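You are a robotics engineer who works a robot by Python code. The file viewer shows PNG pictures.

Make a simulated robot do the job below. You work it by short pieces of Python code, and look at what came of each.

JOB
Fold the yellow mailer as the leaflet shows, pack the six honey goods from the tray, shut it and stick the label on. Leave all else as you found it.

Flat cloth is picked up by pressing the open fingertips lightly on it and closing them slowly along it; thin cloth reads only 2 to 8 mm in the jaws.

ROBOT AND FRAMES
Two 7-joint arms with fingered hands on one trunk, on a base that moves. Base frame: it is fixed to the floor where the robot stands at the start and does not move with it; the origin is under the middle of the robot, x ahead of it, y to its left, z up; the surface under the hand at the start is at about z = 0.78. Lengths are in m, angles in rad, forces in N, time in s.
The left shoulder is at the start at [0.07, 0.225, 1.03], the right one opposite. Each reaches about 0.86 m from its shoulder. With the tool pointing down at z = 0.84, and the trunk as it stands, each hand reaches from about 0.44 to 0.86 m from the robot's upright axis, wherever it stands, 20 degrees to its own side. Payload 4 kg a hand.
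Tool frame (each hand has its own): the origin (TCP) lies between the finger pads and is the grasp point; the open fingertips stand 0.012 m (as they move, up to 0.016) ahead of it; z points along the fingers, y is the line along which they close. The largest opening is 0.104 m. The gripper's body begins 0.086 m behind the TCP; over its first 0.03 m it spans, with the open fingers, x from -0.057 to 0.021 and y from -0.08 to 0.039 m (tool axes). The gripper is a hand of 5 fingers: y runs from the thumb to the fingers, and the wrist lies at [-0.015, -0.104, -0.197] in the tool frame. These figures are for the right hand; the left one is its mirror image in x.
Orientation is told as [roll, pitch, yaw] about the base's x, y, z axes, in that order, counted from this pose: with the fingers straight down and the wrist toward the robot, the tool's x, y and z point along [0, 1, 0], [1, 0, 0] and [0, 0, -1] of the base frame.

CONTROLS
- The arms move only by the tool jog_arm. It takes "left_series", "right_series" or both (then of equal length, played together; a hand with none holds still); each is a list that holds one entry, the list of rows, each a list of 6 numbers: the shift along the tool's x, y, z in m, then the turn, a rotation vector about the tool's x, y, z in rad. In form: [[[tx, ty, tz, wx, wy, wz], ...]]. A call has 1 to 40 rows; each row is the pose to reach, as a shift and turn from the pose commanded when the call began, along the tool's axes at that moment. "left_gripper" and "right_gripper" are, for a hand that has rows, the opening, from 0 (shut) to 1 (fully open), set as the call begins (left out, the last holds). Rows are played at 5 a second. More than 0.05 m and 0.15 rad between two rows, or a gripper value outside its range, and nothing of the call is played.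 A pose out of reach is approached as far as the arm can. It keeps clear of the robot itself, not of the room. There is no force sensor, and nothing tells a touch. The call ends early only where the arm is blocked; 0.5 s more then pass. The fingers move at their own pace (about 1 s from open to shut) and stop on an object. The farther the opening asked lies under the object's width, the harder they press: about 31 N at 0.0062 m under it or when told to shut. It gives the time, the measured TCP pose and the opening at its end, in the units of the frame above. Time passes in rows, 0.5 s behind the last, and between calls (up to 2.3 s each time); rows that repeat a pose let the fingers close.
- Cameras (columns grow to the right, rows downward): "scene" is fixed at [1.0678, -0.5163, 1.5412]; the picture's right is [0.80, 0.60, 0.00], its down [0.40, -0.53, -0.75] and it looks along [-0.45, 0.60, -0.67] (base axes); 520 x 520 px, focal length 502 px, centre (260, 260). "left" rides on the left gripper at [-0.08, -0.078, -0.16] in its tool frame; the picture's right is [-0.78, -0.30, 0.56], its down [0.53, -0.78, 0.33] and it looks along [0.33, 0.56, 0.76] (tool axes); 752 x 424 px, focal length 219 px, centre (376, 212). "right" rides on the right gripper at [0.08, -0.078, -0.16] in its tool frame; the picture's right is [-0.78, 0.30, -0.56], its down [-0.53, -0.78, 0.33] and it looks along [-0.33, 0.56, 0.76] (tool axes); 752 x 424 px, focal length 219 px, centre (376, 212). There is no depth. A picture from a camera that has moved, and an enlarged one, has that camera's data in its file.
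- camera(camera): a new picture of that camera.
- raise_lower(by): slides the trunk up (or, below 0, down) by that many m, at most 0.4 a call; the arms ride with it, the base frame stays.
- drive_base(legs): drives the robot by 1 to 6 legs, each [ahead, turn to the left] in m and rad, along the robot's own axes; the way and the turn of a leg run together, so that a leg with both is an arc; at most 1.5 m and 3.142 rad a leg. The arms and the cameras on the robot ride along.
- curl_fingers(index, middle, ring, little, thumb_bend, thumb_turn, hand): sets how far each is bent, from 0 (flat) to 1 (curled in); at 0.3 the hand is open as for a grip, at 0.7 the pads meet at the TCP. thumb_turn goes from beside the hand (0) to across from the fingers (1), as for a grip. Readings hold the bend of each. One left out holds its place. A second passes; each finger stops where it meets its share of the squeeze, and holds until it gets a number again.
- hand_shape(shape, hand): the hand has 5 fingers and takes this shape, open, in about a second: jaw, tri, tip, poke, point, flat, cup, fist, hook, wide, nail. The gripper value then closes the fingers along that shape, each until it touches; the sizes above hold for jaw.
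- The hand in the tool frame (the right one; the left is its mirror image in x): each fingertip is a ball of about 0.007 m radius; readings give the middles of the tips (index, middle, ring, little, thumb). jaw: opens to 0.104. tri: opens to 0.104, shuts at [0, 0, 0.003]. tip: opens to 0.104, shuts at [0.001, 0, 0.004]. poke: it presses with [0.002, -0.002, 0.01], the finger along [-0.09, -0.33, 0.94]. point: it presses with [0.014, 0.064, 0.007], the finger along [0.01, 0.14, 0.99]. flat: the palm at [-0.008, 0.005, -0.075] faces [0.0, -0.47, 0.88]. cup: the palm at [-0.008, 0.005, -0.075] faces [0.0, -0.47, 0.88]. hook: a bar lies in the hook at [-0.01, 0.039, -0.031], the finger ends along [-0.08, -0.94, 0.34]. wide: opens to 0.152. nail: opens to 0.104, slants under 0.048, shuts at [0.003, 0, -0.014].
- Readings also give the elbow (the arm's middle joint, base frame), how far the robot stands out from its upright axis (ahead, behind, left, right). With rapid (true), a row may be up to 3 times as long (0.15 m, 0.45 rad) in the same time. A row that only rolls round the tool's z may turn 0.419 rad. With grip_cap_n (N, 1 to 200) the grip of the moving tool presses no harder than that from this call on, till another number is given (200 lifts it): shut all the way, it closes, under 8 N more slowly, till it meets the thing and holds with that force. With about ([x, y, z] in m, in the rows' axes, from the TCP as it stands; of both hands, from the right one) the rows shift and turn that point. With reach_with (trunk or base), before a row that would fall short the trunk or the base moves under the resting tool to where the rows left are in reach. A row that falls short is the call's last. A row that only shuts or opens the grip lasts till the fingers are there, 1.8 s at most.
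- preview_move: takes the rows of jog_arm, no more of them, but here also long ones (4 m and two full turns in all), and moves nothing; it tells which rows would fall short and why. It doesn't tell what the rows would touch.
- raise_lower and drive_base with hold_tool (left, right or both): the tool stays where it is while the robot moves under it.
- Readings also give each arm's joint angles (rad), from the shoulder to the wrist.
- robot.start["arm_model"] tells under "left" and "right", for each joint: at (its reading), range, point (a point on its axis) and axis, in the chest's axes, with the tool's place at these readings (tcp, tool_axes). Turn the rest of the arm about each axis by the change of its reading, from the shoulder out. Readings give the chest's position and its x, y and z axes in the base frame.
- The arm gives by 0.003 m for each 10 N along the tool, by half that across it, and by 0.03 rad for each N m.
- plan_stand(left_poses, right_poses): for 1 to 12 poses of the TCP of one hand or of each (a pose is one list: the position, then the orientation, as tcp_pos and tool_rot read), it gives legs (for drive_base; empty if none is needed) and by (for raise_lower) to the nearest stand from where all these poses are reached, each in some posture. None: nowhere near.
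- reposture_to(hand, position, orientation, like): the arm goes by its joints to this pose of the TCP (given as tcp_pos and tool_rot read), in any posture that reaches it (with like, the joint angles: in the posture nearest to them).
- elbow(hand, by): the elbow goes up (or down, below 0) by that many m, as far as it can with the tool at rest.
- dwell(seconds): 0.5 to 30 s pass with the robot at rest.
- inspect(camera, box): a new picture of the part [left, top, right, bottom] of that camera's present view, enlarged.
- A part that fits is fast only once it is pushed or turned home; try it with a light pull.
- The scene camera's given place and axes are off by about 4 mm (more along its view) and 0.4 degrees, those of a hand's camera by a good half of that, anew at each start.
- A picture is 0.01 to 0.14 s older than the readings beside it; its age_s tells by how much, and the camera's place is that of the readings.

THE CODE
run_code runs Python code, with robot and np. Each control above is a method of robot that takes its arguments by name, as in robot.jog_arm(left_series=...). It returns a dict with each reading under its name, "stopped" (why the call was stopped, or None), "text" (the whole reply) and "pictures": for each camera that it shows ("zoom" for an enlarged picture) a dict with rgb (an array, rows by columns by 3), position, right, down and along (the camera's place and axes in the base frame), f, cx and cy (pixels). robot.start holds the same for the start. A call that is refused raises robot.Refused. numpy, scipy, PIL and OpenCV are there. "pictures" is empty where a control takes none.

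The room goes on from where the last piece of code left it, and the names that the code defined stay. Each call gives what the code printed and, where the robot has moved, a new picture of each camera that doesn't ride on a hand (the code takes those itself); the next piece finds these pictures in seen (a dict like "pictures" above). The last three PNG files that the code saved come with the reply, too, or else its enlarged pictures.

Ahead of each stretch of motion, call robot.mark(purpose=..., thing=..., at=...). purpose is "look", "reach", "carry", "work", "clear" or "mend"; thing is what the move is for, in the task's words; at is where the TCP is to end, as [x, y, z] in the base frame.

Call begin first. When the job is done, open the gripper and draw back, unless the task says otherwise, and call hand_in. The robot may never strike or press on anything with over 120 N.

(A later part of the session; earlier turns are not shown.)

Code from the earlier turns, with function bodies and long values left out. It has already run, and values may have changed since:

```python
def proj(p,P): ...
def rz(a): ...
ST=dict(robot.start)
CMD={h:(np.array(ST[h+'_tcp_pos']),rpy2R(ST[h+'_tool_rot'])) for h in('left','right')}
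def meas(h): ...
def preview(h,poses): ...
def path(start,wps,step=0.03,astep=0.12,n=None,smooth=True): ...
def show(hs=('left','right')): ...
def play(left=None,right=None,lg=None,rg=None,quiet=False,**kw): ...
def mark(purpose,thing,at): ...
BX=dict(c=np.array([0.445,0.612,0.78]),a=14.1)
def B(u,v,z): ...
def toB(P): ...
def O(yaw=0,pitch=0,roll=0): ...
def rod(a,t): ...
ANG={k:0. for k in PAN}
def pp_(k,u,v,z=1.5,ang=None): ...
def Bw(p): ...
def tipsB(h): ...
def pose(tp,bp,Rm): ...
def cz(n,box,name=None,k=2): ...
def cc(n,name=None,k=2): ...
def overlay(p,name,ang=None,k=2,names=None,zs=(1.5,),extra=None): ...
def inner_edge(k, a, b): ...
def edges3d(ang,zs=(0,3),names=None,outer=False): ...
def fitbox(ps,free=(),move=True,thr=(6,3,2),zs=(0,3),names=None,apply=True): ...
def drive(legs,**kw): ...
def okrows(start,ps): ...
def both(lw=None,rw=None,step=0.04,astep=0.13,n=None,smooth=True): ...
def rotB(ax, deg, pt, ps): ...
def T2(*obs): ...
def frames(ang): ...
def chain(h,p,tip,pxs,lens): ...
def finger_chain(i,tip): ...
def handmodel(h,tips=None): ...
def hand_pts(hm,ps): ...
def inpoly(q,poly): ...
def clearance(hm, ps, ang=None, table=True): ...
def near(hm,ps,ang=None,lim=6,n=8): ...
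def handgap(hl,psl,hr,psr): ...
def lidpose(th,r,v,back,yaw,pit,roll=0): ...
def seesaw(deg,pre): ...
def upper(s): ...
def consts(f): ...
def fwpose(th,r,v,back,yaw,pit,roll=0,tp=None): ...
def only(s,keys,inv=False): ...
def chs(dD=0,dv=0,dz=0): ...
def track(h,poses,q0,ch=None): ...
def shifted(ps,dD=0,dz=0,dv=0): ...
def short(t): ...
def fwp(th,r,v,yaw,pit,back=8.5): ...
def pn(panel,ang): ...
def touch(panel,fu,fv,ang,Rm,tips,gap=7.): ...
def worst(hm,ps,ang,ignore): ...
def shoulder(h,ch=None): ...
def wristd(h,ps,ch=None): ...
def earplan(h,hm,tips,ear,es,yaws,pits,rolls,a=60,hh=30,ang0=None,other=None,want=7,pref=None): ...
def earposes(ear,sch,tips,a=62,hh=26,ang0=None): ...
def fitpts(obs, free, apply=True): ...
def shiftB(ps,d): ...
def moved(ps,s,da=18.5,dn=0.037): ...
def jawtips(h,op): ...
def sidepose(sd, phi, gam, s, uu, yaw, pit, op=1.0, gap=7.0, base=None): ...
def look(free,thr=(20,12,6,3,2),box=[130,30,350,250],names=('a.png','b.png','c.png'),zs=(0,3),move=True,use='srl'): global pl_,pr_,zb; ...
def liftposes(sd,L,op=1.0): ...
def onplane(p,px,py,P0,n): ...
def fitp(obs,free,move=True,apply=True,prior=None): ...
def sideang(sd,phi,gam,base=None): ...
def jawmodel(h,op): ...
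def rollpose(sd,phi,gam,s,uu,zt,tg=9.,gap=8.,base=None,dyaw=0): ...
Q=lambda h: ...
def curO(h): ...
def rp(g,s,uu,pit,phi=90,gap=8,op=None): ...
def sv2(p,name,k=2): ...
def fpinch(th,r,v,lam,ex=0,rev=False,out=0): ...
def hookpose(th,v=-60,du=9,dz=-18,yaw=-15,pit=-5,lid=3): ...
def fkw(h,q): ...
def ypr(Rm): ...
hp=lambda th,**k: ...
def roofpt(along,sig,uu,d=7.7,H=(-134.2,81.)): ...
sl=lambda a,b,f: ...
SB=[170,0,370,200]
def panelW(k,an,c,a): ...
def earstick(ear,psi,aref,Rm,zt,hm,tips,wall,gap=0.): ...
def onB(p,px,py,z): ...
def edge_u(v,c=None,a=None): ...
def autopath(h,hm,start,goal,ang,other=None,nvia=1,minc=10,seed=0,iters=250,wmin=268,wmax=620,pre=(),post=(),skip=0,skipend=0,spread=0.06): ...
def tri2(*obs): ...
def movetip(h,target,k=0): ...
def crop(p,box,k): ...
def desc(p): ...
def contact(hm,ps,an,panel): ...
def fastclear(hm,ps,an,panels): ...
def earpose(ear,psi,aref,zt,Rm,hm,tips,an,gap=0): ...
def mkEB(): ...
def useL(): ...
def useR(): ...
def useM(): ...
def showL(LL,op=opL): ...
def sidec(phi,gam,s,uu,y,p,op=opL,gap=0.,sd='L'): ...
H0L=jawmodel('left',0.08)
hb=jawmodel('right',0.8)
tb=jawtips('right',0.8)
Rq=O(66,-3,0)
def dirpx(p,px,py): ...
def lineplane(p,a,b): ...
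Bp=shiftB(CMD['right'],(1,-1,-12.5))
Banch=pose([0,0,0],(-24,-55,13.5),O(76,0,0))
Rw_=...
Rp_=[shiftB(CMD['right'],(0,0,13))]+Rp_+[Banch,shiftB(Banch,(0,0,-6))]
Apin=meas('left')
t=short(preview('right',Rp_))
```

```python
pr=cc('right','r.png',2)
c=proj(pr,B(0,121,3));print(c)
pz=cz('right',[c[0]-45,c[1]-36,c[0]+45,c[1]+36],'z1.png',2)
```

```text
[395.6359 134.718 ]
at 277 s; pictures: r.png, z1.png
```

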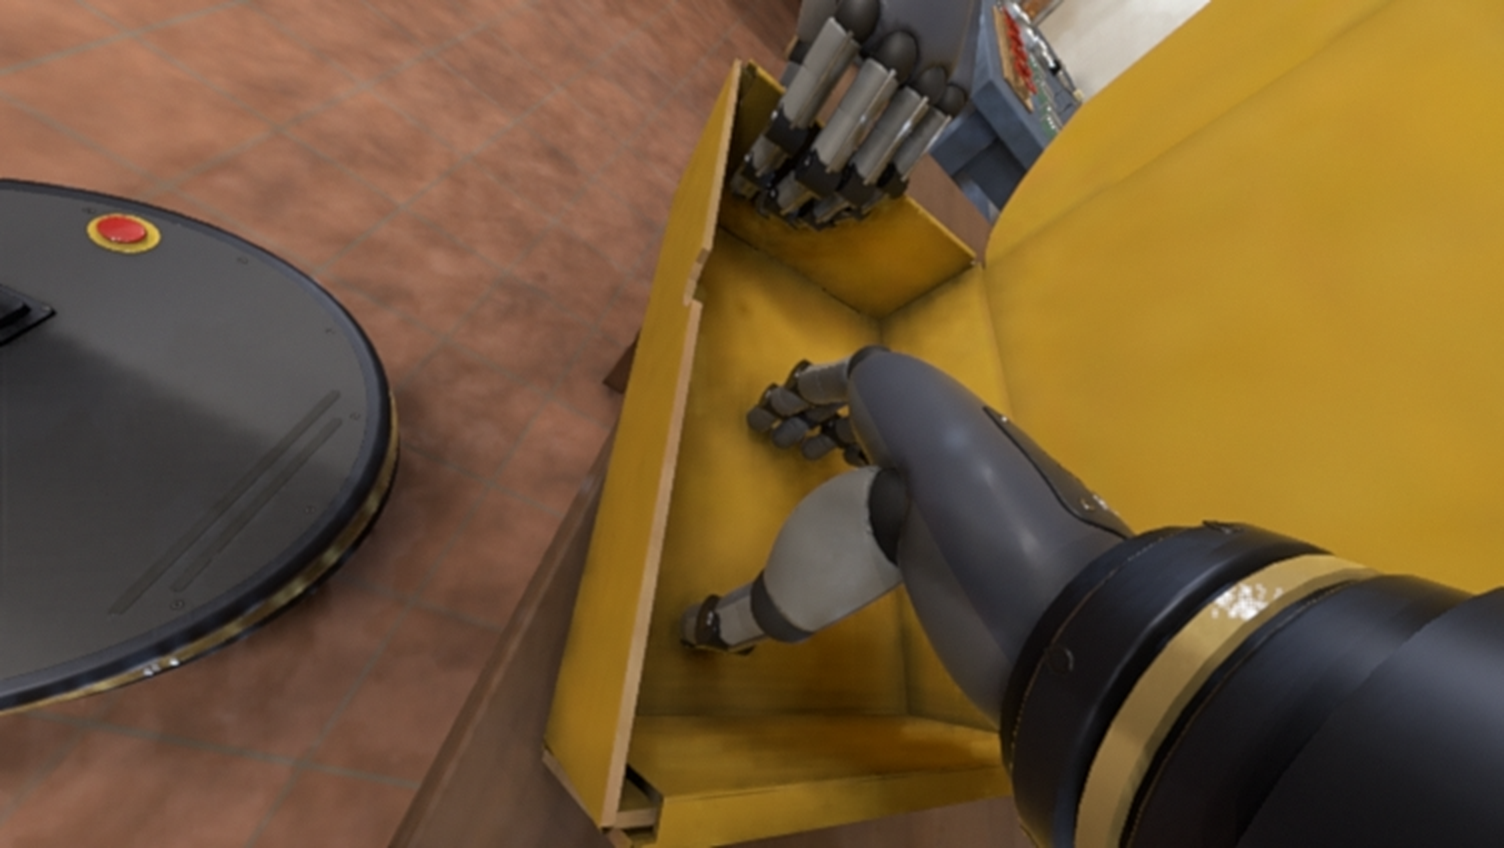

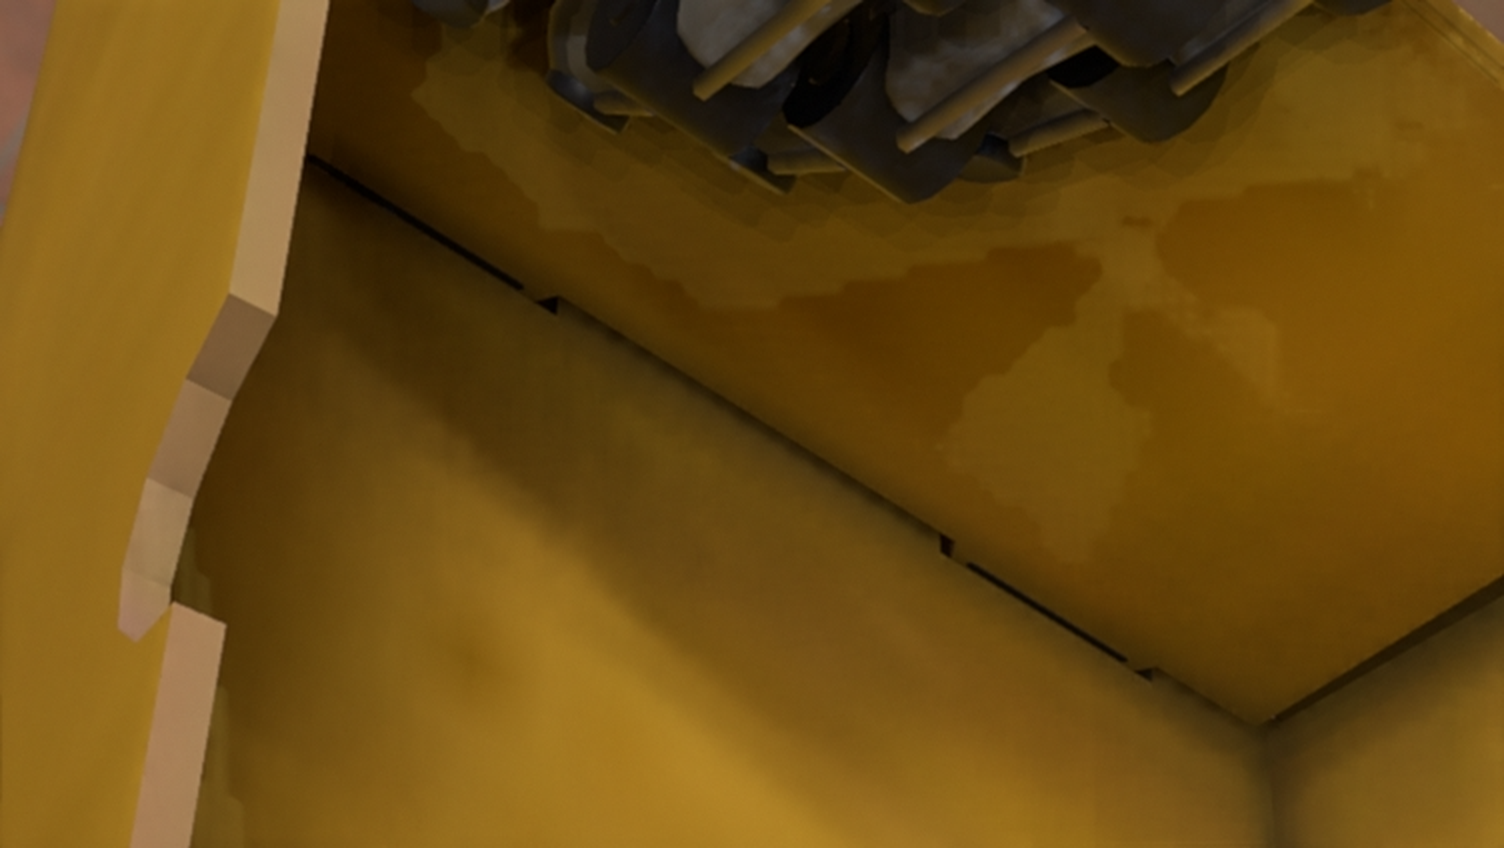

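```python
useL()
ps=cz('scene',SB,'s.png',2); pl=cc('left','l.png',2)
ANG.update(stripL=88,inL=92)
fitbox([ps,pl,pr],free=('back','lid','tuck','dustL','dustR','front'),move=False,thr=(6,3))
def Rbox(Rb): return rz(BX['a'])@Rb
def tuckside(tau,w=54,fv=97,spin=20,lag=0,an=None):
    an=dict(an or ANG,tuck=tau)
    Rr_,t_=frames(an)['tuck']
    rad=Rr_@[1,0,0];out=-(Rr_@[0,0,1.]);vv=np.array([0,1.,0])
    s_=np.radians(spin);z=-vv*np.cos(s_)-rad*np.sin(s_);y=out;x=np.cross(y,z)
    Rb=rod(np.array([0,1.,0]),np.radians(lag))@np.stack([x,y,z],1)
    return pose([0,0,3],pp_('tuck',332.6+w,fv,1.5,an),Rbox(Rb)),an
H1=jawmodel('left',0.03);HBn=jawmodel('right',0.8)
ANG0_=dict(ANG)
for spin in (10,25):
  TPs=[]
  for tau,lag in ((ANG['tuck'],0),(30,0),(60,0),(90,4),(110,10),(125,16)):
    p,an=tuckside(tau,spin=spin,lag=lag);TPs.append(p)
    f=fastclear(H1,p,an,['lid','dustL','inL','outL'])
    print(spin,round(tau),desc(p),round(wristd('left',p)),{k:(round(v.min()),H1[0][v.argmin()]) for k,v in f.items() if v.min()<25},'Bt',round(fastclear(HBn,meas('right'),an,['tuck'])['tuck'].min()))
  pre=shiftB(TPs[0],(0,55,15))
  mid=sl(CMD['left'],pre,0.5);mid=(Bw([10,215,215]),mid[1])
  Lp=path(CMD['left'],[shiftB(CMD['left'],(0,4,66)),mid,pre]+TPs,step=0.04,astep=0.135)
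  print(len(Lp),short(preview('left',Lp[:40])))
  for t in track('left',Lp[::3],Q('left')): print('   ',t[0].round(2),round(t[1],4),toB(t[2]).round())
```

```text
fit dxy,da [0. 0. 0.] {'back': 85.8, 'lid': 5.2, 'tuck': 2.0, 'dustL': 5.3, 'dustR': 25.5, 'front': 89.7} n [253, 173, 434] of [287, 362, 758] med 0.67
10 2 ([87.0, 100.0, 300.0], [-0.0, -3.0, -80.0]) 377 {'lid': (10, 'littleD'), 'dustL': (16, 'littleD')} Bt 93
10 30 ([62.0, 100.0, 293.0], [-0.0, -31.0, -80.0]) 369 {'lid': (10, 'littleD'), 'dustL': (17, 'littleD')} Bt 88
10 60 ([43.0, 100.0, 272.0], [0.0, -61.0, -80.0]) 402 {'lid': (10, 'littleD'), 'dustL': (17, 'littleD')} Bt 61
10 90 ([36.0, 100.0, 245.0], [0.0, -87.0, -80.0]) 455 {'lid': (8, 'littleD'), 'dustL': (12, 'littleD')} Bt 37
10 110 ([39.0, 100.0, 227.0], [180.0, -79.0, 100.0]) 490 {'lid': (5, 'littleD'), 'dustL': (7, 'littleD')} Bt 32
10 125 ([46.0, 100.0, 214.0], [180.0, -70.0, 100.0]) 516 {'lid': (2, 'littleD'), 'dustL': (3, 'littleD')} Bt 35
31 every row is in reach
    [ 0.63  1.12 -0.75  2.08  1.72 -1.04 -0.72] 0.0 [-233.  513.  234.]
    [ 0.42  1.09 -0.32  2.01  1.91 -1.18 -0.57] 0.0 [-254.  516.  216.]
    [ 0.28  0.99  0.01  1.83  2.01 -1.29 -0.39] 0.0 [-269.  504.  183.]
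    [ 0.26  0.87  0.17  1.82  1.95 -1.25 -0.02] 0.0 [-269.  482.  154.]
    [ 0.34  0.79  0.18  1.89  1.77 -1.1   0.48] 0.0 [-252.  461.  141.]
    [ 0.39  0.79  0.02  1.97  1.48 -0.85  1.03] 0.0 [-240.  456.  145.]
    [ 0.32  0.67 -0.06  2.04  1.38 -0.64  0.8 ] 0.0 [-252.  428.  112.]
    [ 0.2   0.39  0.12  2.02  1.67 -0.71  0.01] 0.0 [-286.  357.   58.]
    [ 0.19  0.2   0.22  1.89  1.99 -0.93 -0.71] 0.0 [-296.  300.   39.]
    [ 0.25  0.13  0.26  1.69  2.2  -1.23 -1.26] 0.0 [-282.  276.   41.]
    [ 0.38  0.17  0.22  1.4   2.32 -1.55 -1.74] 0.0 [-242.  278.   58.]
25 2 ([87.0, 100.0, 301.0], [0.0, -3.0, -65.0]) 371 {'lid': (16, 'littleD'), 'dustL': (23, 'littleD')} Bt 93
25 30 ([62.0, 100.0, 293.0], [0.0, -31.0, -65.0]) 332 {'lid': (16, 'littleD'), 'dustL': (23, 'littleD')} Bt 88
25 60 ([42.0, 100.0, 273.0], [0.0, -61.0, -65.0]) 350 {'lid': (16, 'littleD'), 'dustL': (22, 'littleD')} Bt 61
25 90 ([35.0, 100.0, 245.0], [0.0, -87.0, -65.0]) 408 {'lid': (15, 'littleD'), 'dustL': (18, 'littleD')} Bt 37
25 110 ([39.0, 100.0, 226.0], [-180.0, -79.0, 115.0]) 451 {'lid': (13, 'littleD'), 'dustL': (13, 'littleD')} Bt 32
25 125 ([45.0, 100.0, 214.0], [180.0, -70.0, 115.0]) 483 {'lid': (10, 'littleD'), 'dustL': (8, 'littleD')} Bt 35
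30 every row is in reach
    [ 0.63  1.12 -0.75  2.08  1.72 -1.04 -0.72] 0.0 [-233.  513.  234.]
    [ 0.43  1.12 -0.33  2.03  1.88 -1.15 -0.53] 0.0 [-255.  521.  225.]
    [ 0.28  1.05  0.    1.89  1.94 -1.23 -0.31] 0.0 [-272.  515.  200.]
    [ 0.29  0.99  0.11  1.91  1.85 -1.16  0.14] 0.0 [-267.  506.  187.]
    [ 0.47  1.01 -0.03  1.95  1.65 -0.99  0.72] 0.0 [-242.  503.  205.]
    [ 0.73  1.04 -0.47  2.03  1.28 -0.77  1.31] 0.0 [-208.  496.  233.]
    [ 0.38  0.91 -0.21  2.16  1.04 -0.57  1.06] 0.0 [-247.  481.  168.]
    [ 0.21  0.96 -0.27  2.17  0.83 -0.08  0.89] 0.0 [-281.  499.  168.]
    [ 0.25  1.03 -0.53  2.04  0.8   0.45  0.56] 0.0 [-277.  508.  184.]
    [ 0.23  0.83 -0.47  1.79  0.27  0.81  0.66] 0.0 [-277.  466.  132.]
at 277 s; pictures: scene, s.png, l.png
```

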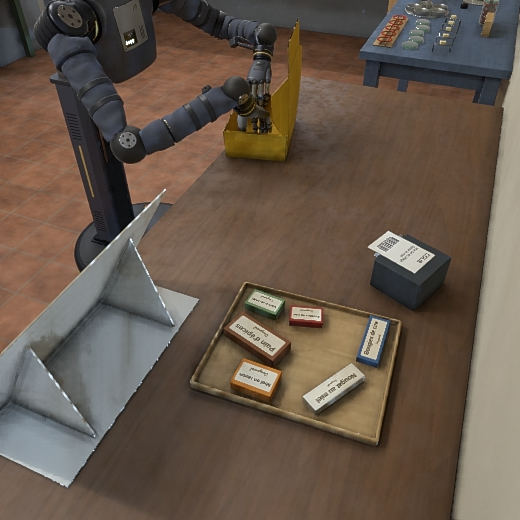

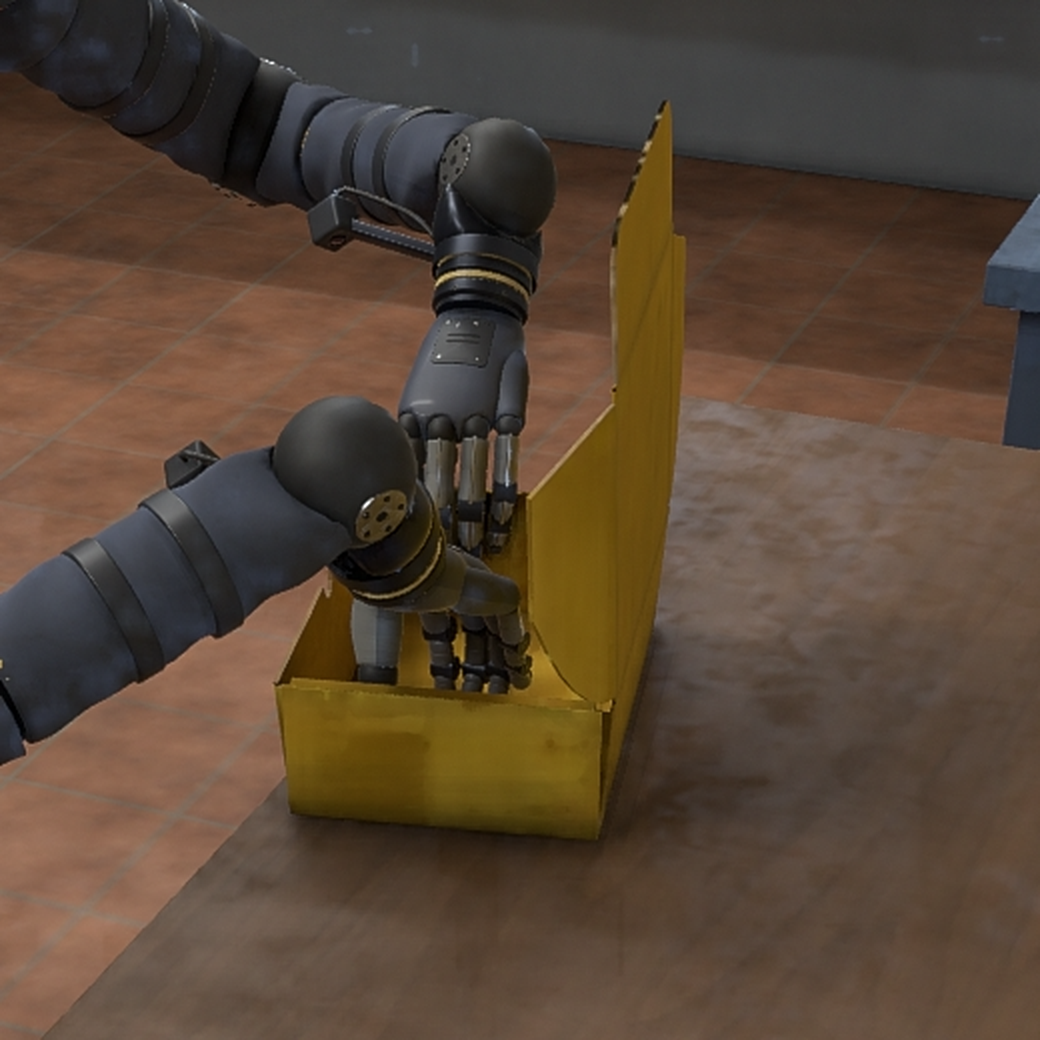

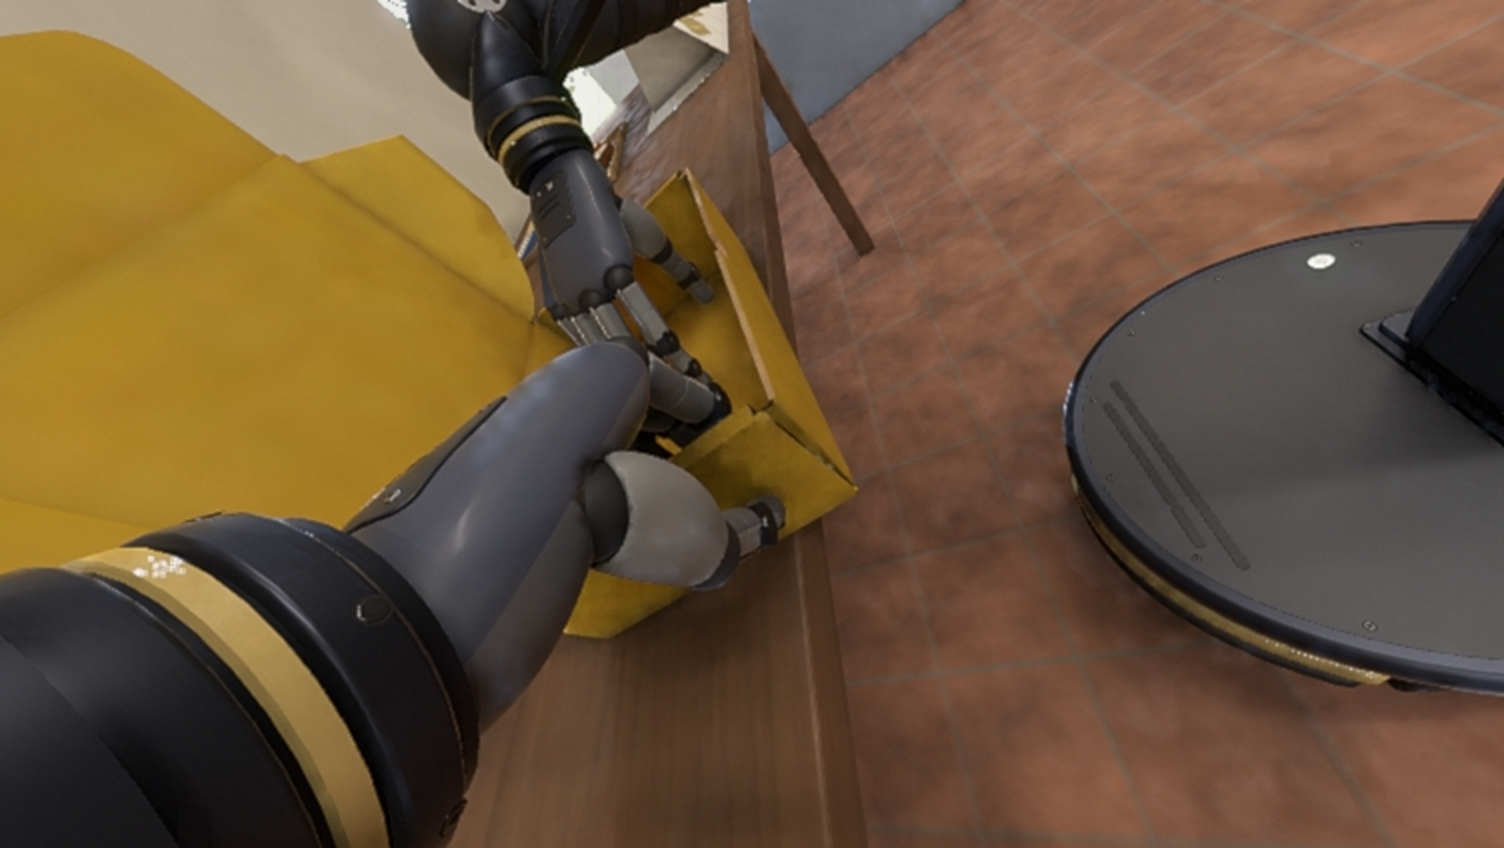

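```python
useM();ANG.update(front=86,back=86,lid=4.5,tuck=3,dustL=1,dustR=29)
fitbox([ps,pl,pr],free=('back','lid','tuck','dustL','dustR','front'),thr=(8,5,3,2))
BXm=dict(c=BX['c'].copy(),a=BX['a']);print(BXm,desc(meas('left')))
overlay(pl,'l.png');overlay(pr,'r.png')
p0,_=tuckside(ANG['tuck'],spin=12)
pre=shiftB(p0,(0,42,10))
mid=sl(CMD['left'],pre,0.5);mid=(Bw([5,200,215]),mid[1])
up=shiftB(CMD['left'],(0,3,64))
Lp=[shiftB(CMD['left'],(0,0,6))]+path(shiftB(CMD['left'],(0,0,6)),[up,mid,pre],step=0.04,astep=0.135)
H5=jawmodel('left',0.5)
for i,p in enumerate(Lp): print(i,desc(p),near(H5,p,lim=14,n=3))
print(short(preview('left',Lp)))
```

```text
fit dxy,da [2.75 2.38 1.18] {'back': 86.7, 'lid': 5.2, 'tuck': 1.5, 'dustL': -0.9, 'dustR': 32.3, 'front': 87.3} n [256, 169, 486] of [287, 362, 758] med 0.4
{'c': array([0.2177, 0.6295, 0.7802]), 'a': np.float64(26.58232542044255)} ([-56.0, 131.0, 39.0], [-91.0, -9.0, -0.0])
0 ([-56.0, 131.0, 46.0], [-91.0, -9.0, 0.0]) 
1 ([-56.0, 133.0, 88.0], [-91.0, -9.0, 0.0]) 
2 ([-55.0, 136.0, 115.0], [-89.0, -11.0, -2.0]) 
3 ([-49.0, 144.0, 135.0], [-83.0, -14.0, -7.0]) 
4 ([-41.0, 156.0, 152.0], [-77.0, -17.0, -12.0]) 
5 ([-30.0, 170.0, 167.0], [-70.0, -20.0, -18.0]) 
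6 ([-19.0, 183.0, 180.0], [-64.0, -21.0, -23.0]) 
7 ([-9.0, 193.0, 192.0], [-57.0, -23.0, -29.0]) 
8 ([0.0, 200.0, 205.0], [-50.0, -23.0, -36.0]) 
9 ([6.0, 199.0, 218.0], [-43.0, -23.0, -42.0]) 
10 ([13.0, 196.0, 232.0], [-36.0, -22.0, -48.0]) 
11 ([22.0, 191.0, 246.0], [-29.0, -20.0, -54.0]) 
12 ([32.0, 185.0, 260.0], [-22.0, -18.0, -60.0]) 
13 ([44.0, 177.0, 273.0], [-16.0, -15.0, -65.0]) 
14 ([57.0, 167.0, 286.0], [-10.0, -11.0, -70.0]) 
15 ([70.0, 155.0, 298.0], [-5.0, -8.0, -74.0]) 
16 ([83.0, 142.0, 311.0], [0.0, -4.0, -78.0]) 
every row is in reach
at 277 s; pictures: scene, l.png, r.png
```

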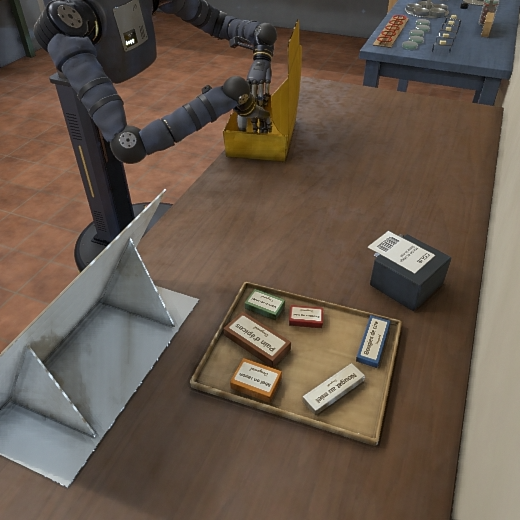

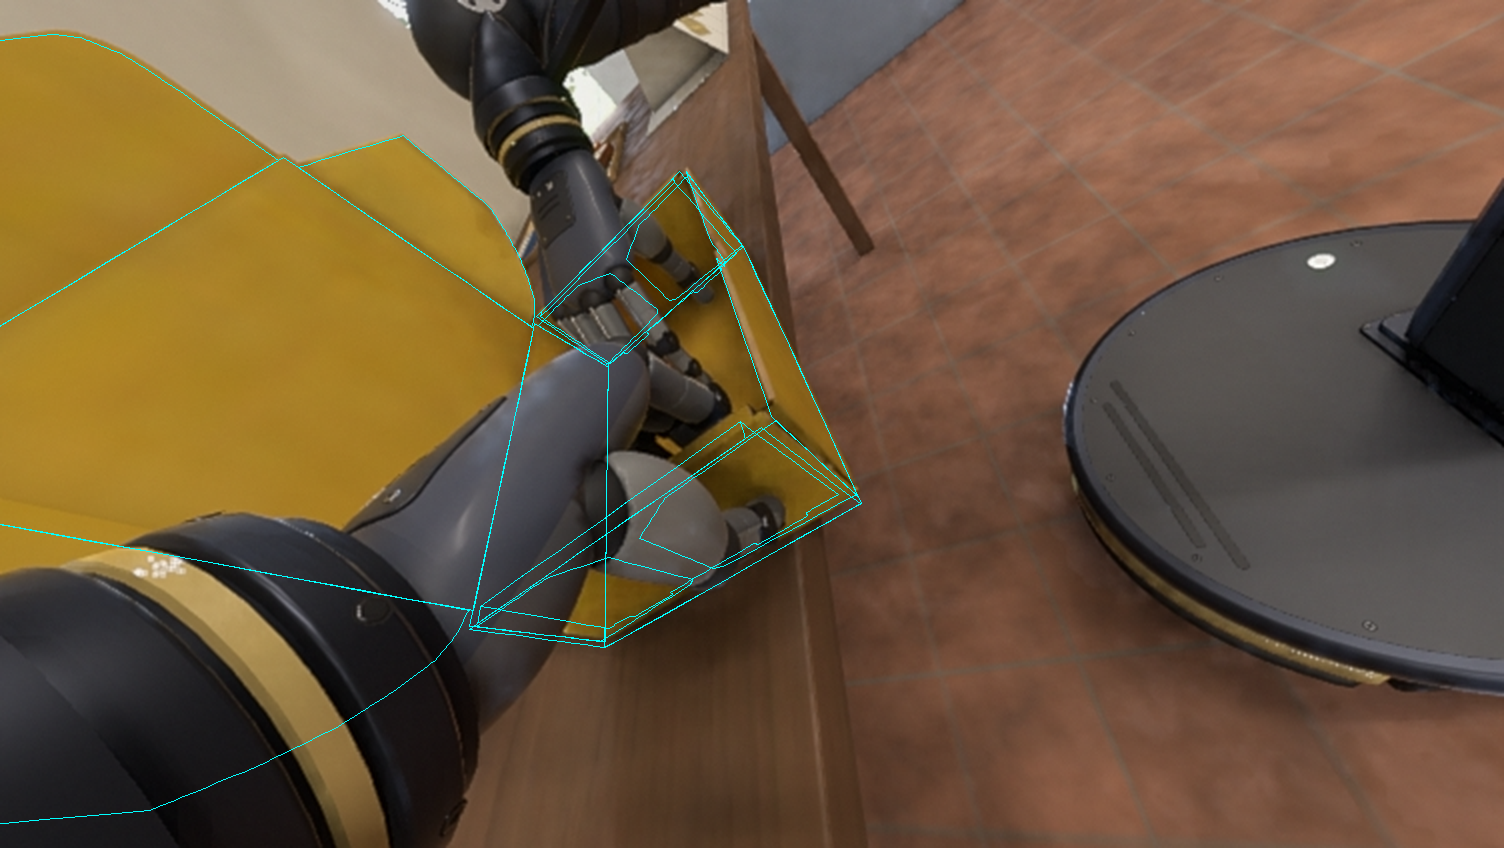

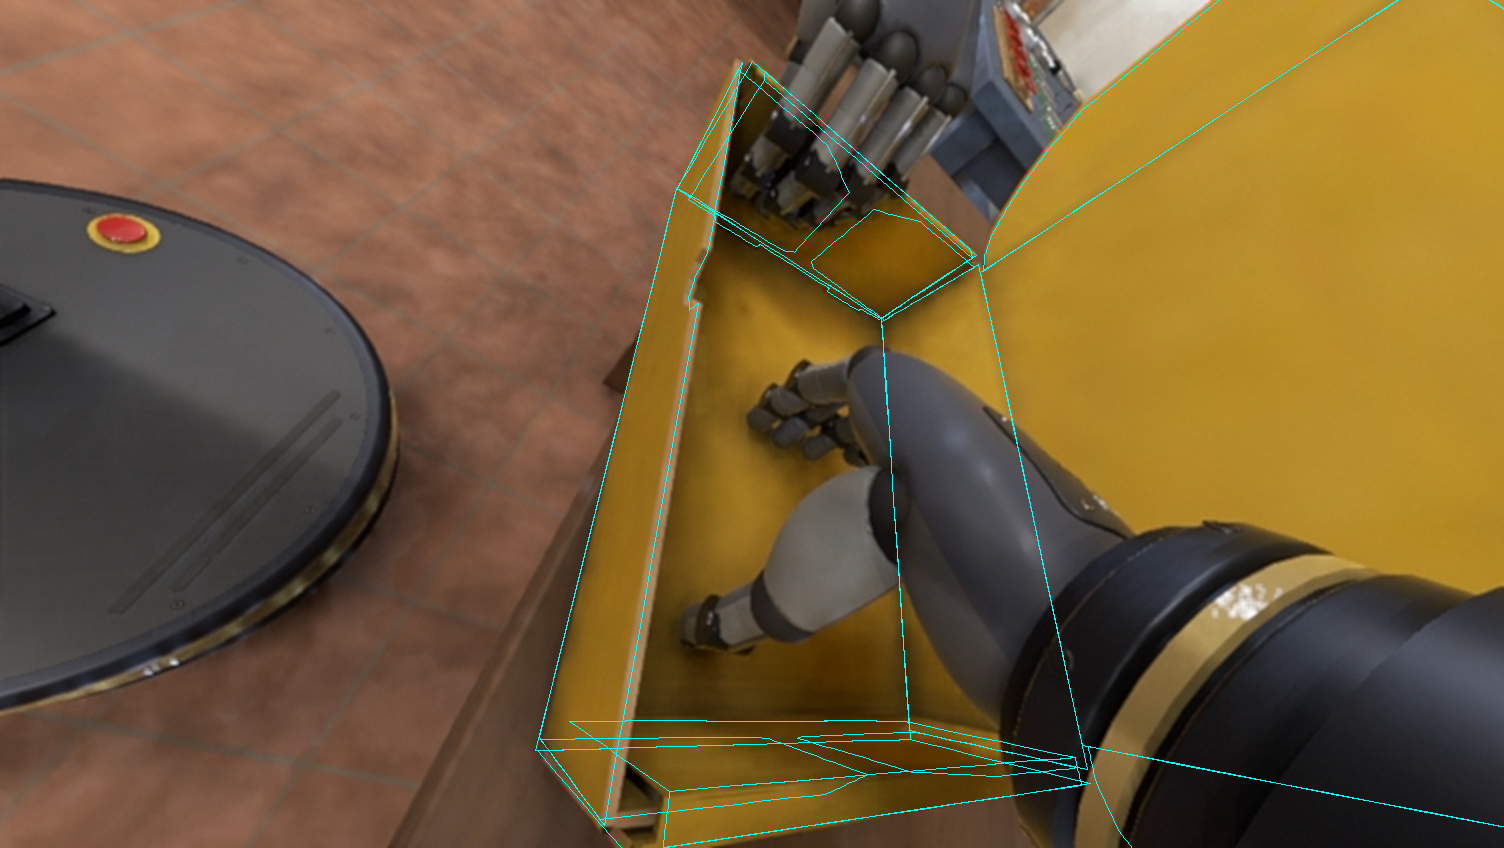

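```python
mark('reach','yellow mailer: tuck flap',pre[0])
r=play(left=Lp,lg=0.5,grip_cap_n=200);show(('right',))
```

```text
left tcp [0.2293 0.792  1.0887] rpy [-77.5  -3.2  26.8] err mm [ 0.9 -1.6 -2.1] deg [0.3 0.5 0.2] gap 0.0508 q [ 0.58  1.28 -0.5   2.02  1.72 -0.35  1.07]
right tcp [0.2125 0.5702 0.7942] rpy [ -0.6  -0.7 101.6] err mm [-1.7 -0.8  6.5] deg [ 0.9 -0.5 -0.1] gap 0.0821 q [ 0.74  0.36 -0.87  1.67 -1.97  1.33  2.53]
at 281 s; pictures: scene
```

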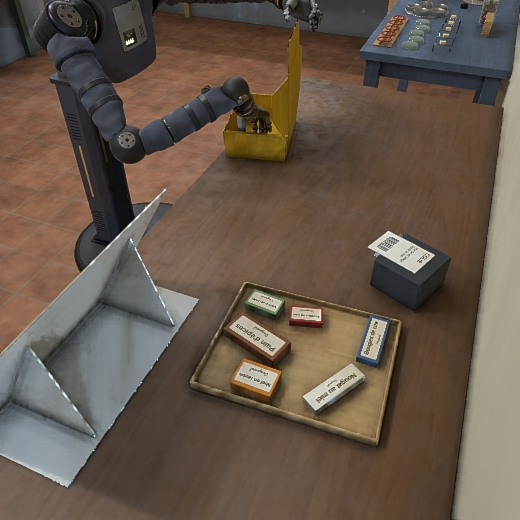

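```python
ps=cz('scene',SB,'s.png',2); pl=cc('left','l.png',2); pr=cc('right','r.png',2)
fitbox([ps,pl,pr],free=('back','lid','tuck','dustL'),thr=(6,3,2))
overlay(pl,'l.png');overlay(ps,'s.png');sv2(pr,'r.png')
```

```text
fit dxy,da [ 0.23 -0.25  0.36] {'back': 85.8, 'lid': 6.9, 'tuck': 0.5, 'dustL': -1.7} n [251, 78, 388] of [297, 285, 579] med 0.29
at 281 s; pictures: l.png, s.png, r.png
```

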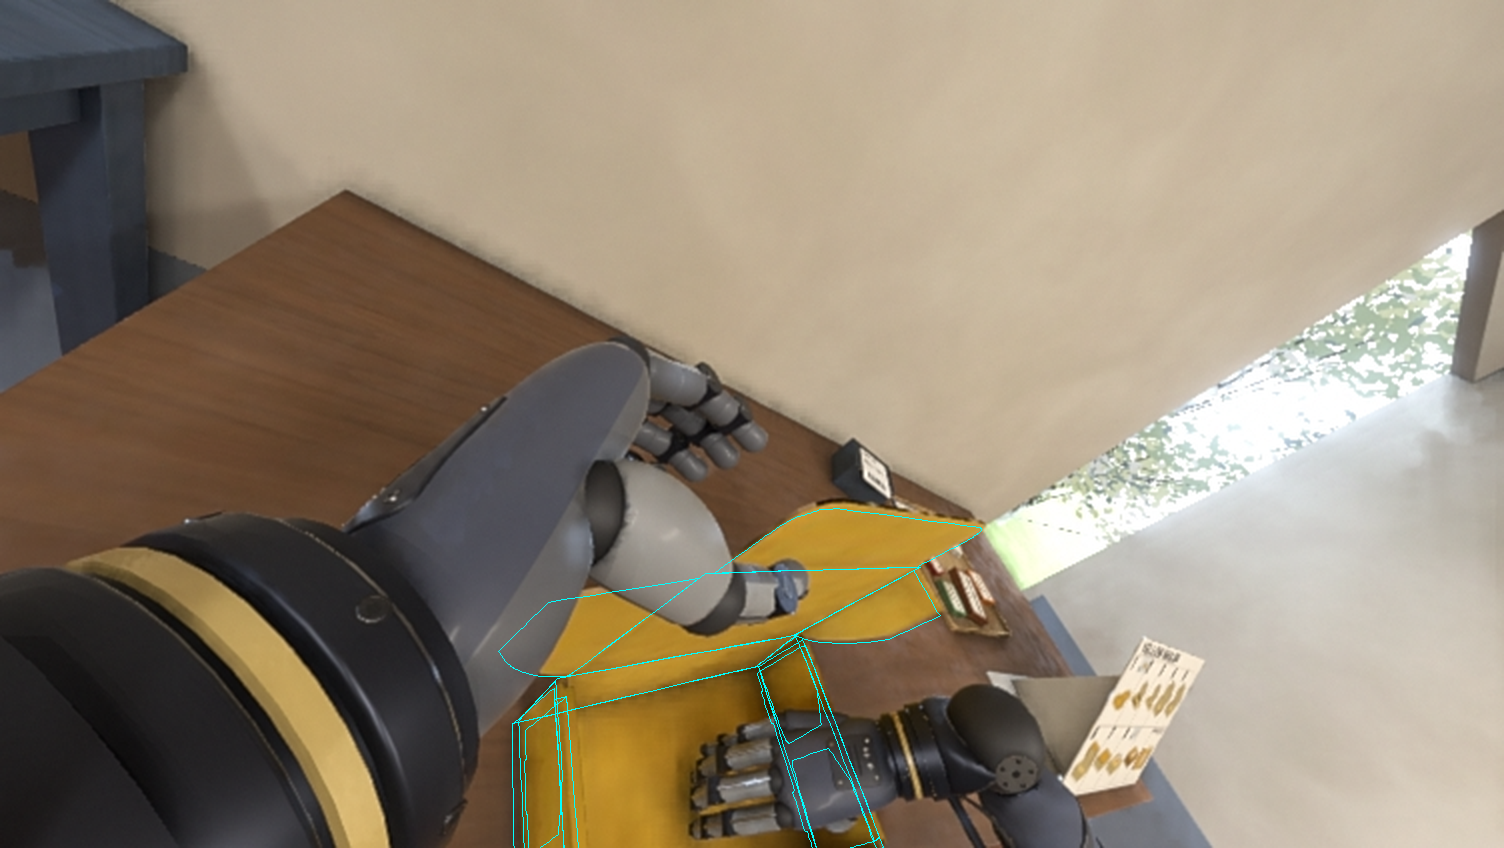

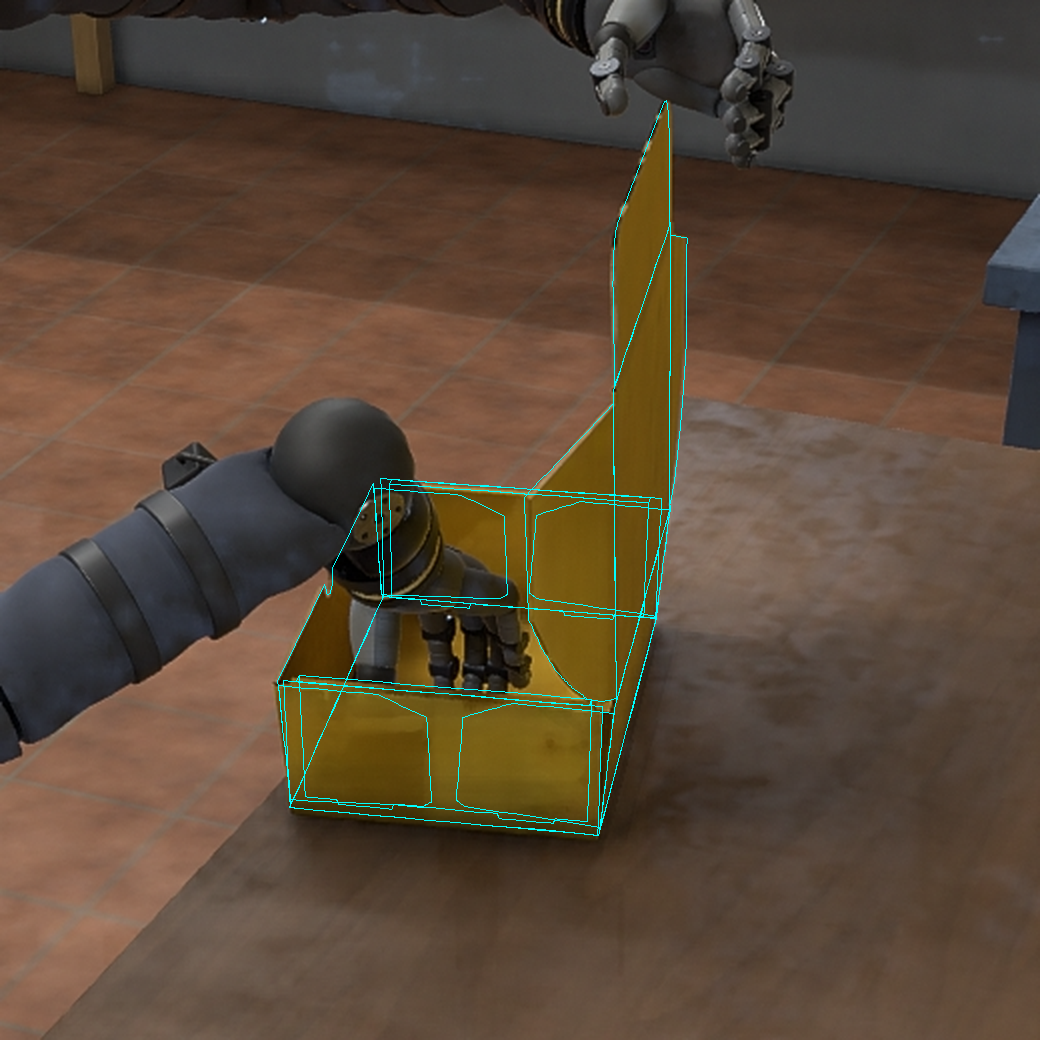

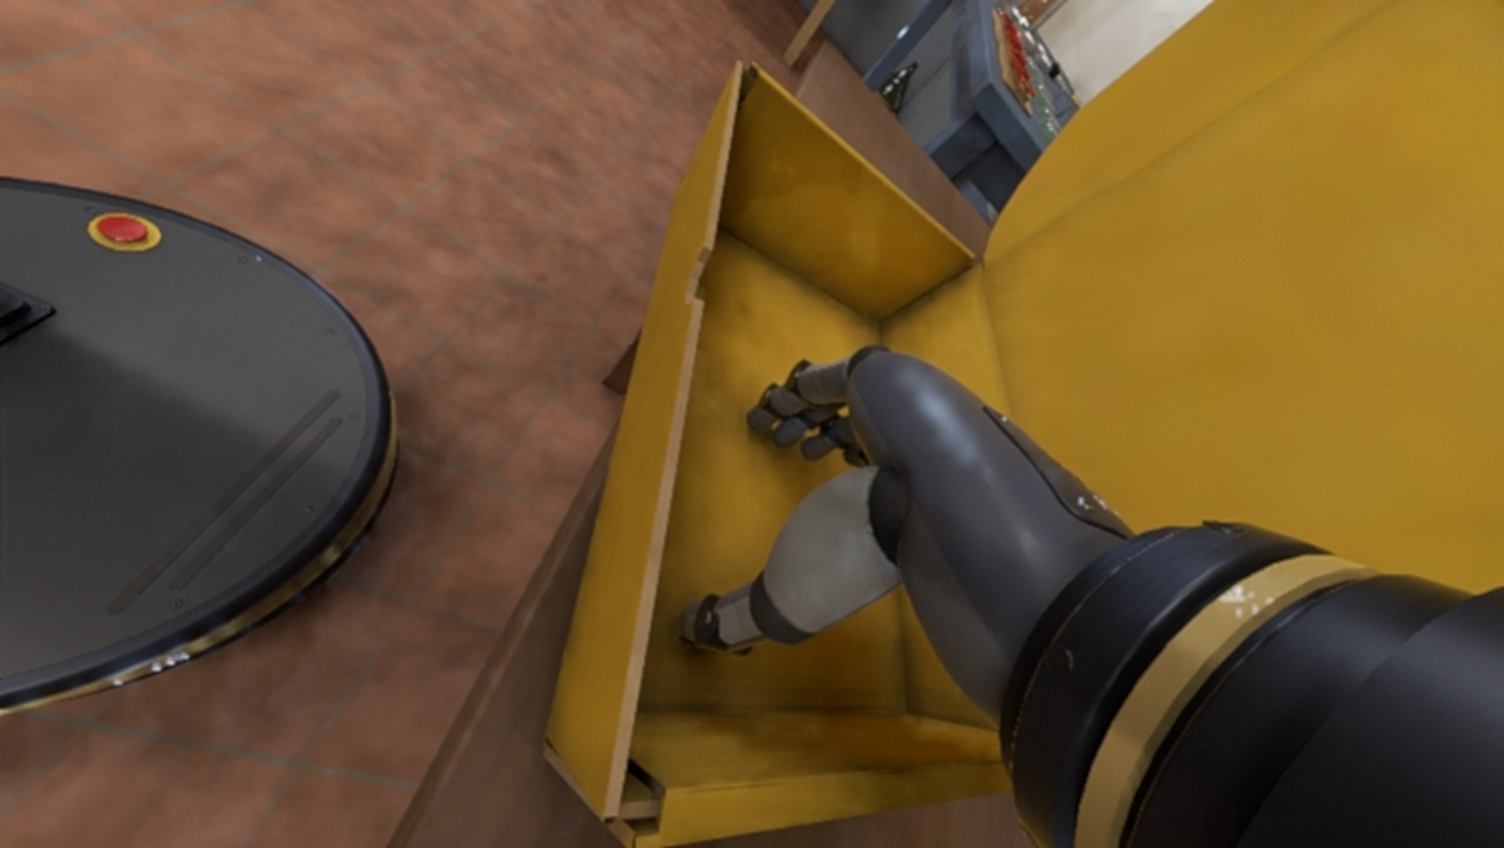

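```python
BXm=dict(c=BX['c'].copy(),a=BX['a'])
ANG.update(lid=6.2,tuck=0.5,dustL=0)
TPs=[tuckside(tau,fv=93,spin=12,lag=lag)[0] for tau,lag in ((0.5,0),(20,-3),(40,-3),(60,0),(90,4),(110,9),(126,14))]
La=path(CMD['left'],[TPs[0]],step=0.02)
roll_=path(TPs[0],TPs[1:],step=0.02,astep=0.11)
t=short(preview('left',La+roll_));print(t,len(roll_))
if t.startswith('every'):
    mark('reach','yellow mailer: tuck flap',TPs[0][0])
    r=play(left=La)
    r=play(left=[TPs[0]],lg=0);print(tipsB('left').round(1),ST['left_bend'])
```

```text
every row is in reach 18
left tcp [0.2507 0.7536 1.0795] rpy [-77.6  -2.3  27.3] err mm [ 0.1  0.1 -1.2] deg [0.3 0.3 0.3] gap 0.0508 q [ 0.7   1.16 -0.62  2.05  1.3  -0.39  1.46]
left tcp [0.2513 0.7555 1.0772] rpy [-77.8  -2.5  27. ] err mm [ 0.7  2.  -3.5] deg [0.2 0.1 0.1] gap 0.0 q [ 0.7   1.16 -0.63  2.04  1.3  -0.39  1.45]
[[ 88.8  91.5 302.3]
 [ 88.7  96.2 288.3]
 [ 90.1 101.7 270.2]
 [ 90.5 118.5 258.3]
 [ 77.6  95.1 296.7]] [0.7, 0.71, 0.71, 0.72, 0.68, 1.0]
at 285 s; pictures: scene
```

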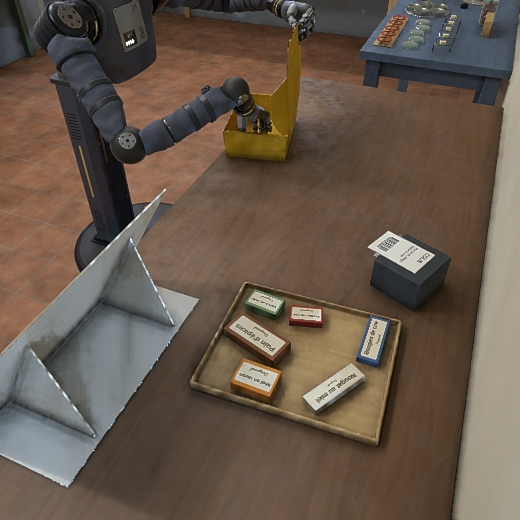

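```python
ps=cz('scene',[240,0,340,100],'s.png',2); pl=cc('left','l.png',2)
```

```text
at 285 s; pictures: s.png, l.png
```

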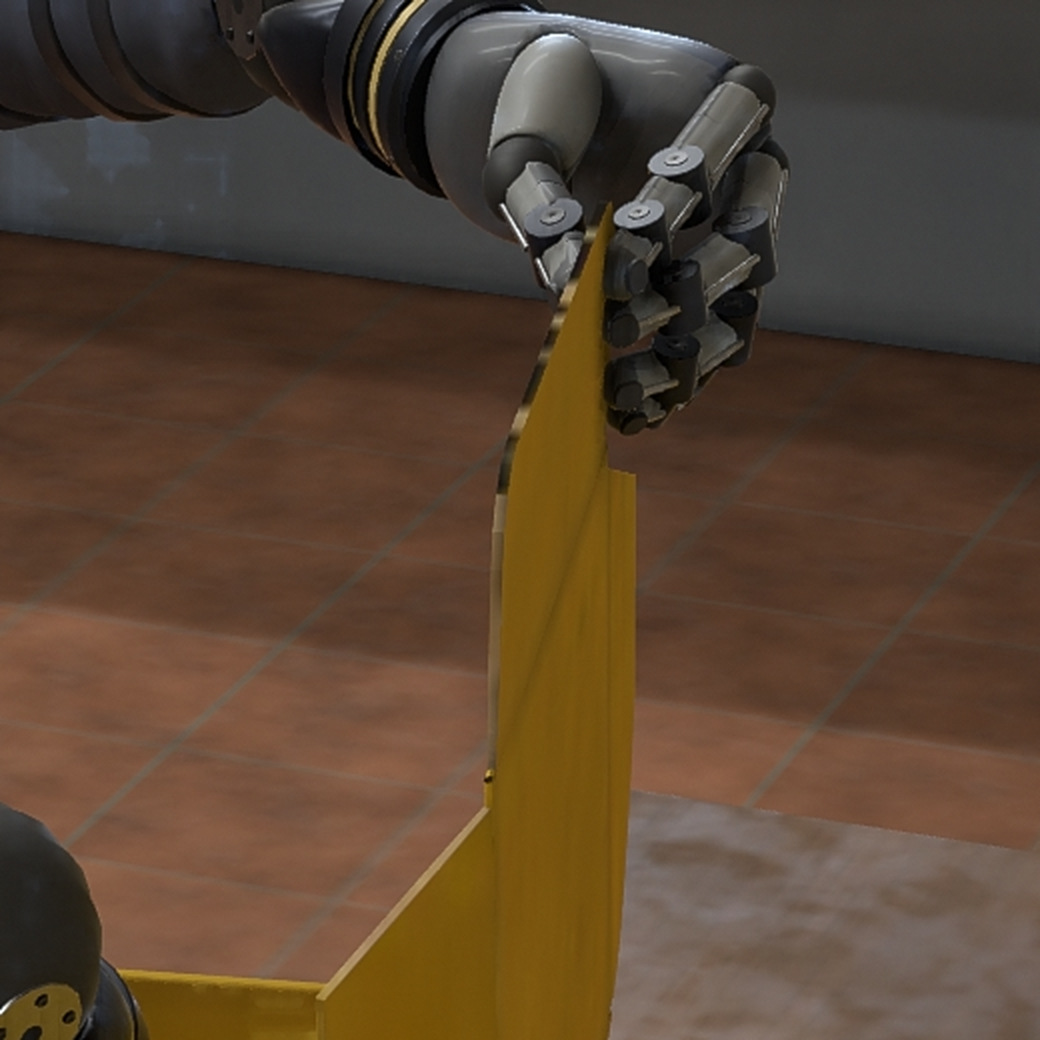

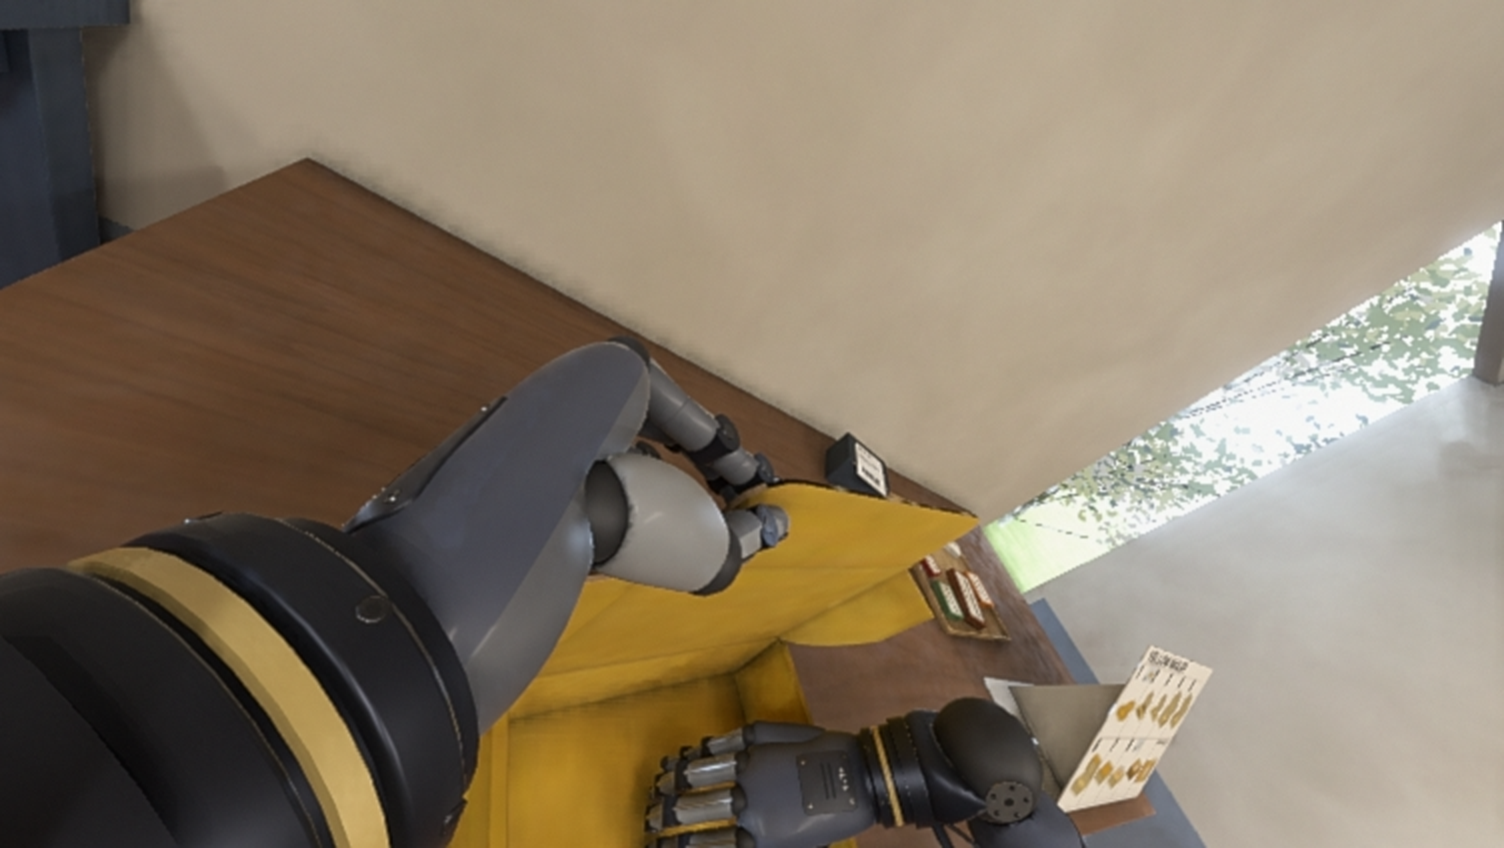

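```python
mark('work','yellow mailer: crease the tuck flap',TPs[-1][0])
r=play(left=path(CMD['left'],TPs[1:4],step=0.02,astep=0.11));show(('right',));print(tipsB('left').round(1))
ps=cz('scene',SB,'s.png',2);ANG['tuck']=60;overlay(ps,'s.png')
```

```text
left tcp [0.2052 0.7302 1.058 ] rpy [-78.4 -62.2  26.9] err mm [-4.5 -2.5  6.2] deg [-0.  -0.3 -0.3] gap 0.0 q [ 0.34  1.06 -0.57  1.98  0.61  0.49  1.05]
right tcp [0.2122 0.5702 0.7939] rpy [ -0.6  -0.6 101.5] err mm [-2.  -0.8  6.2] deg [ 0.7 -0.4 -0.1] gap 0.0819 q [ 0.74  0.36 -0.87  1.67 -1.97  1.33  2.54]
[[ 34.4  88.8 287. ]
 [ 43.9  96.8 270.7]
 [ 53.7 103.3 262.2]
 [ 68.2 116.7 259.7]
 [ 23.4  94.8 282.1]]
at 288 s; pictures: scene, s.png
```

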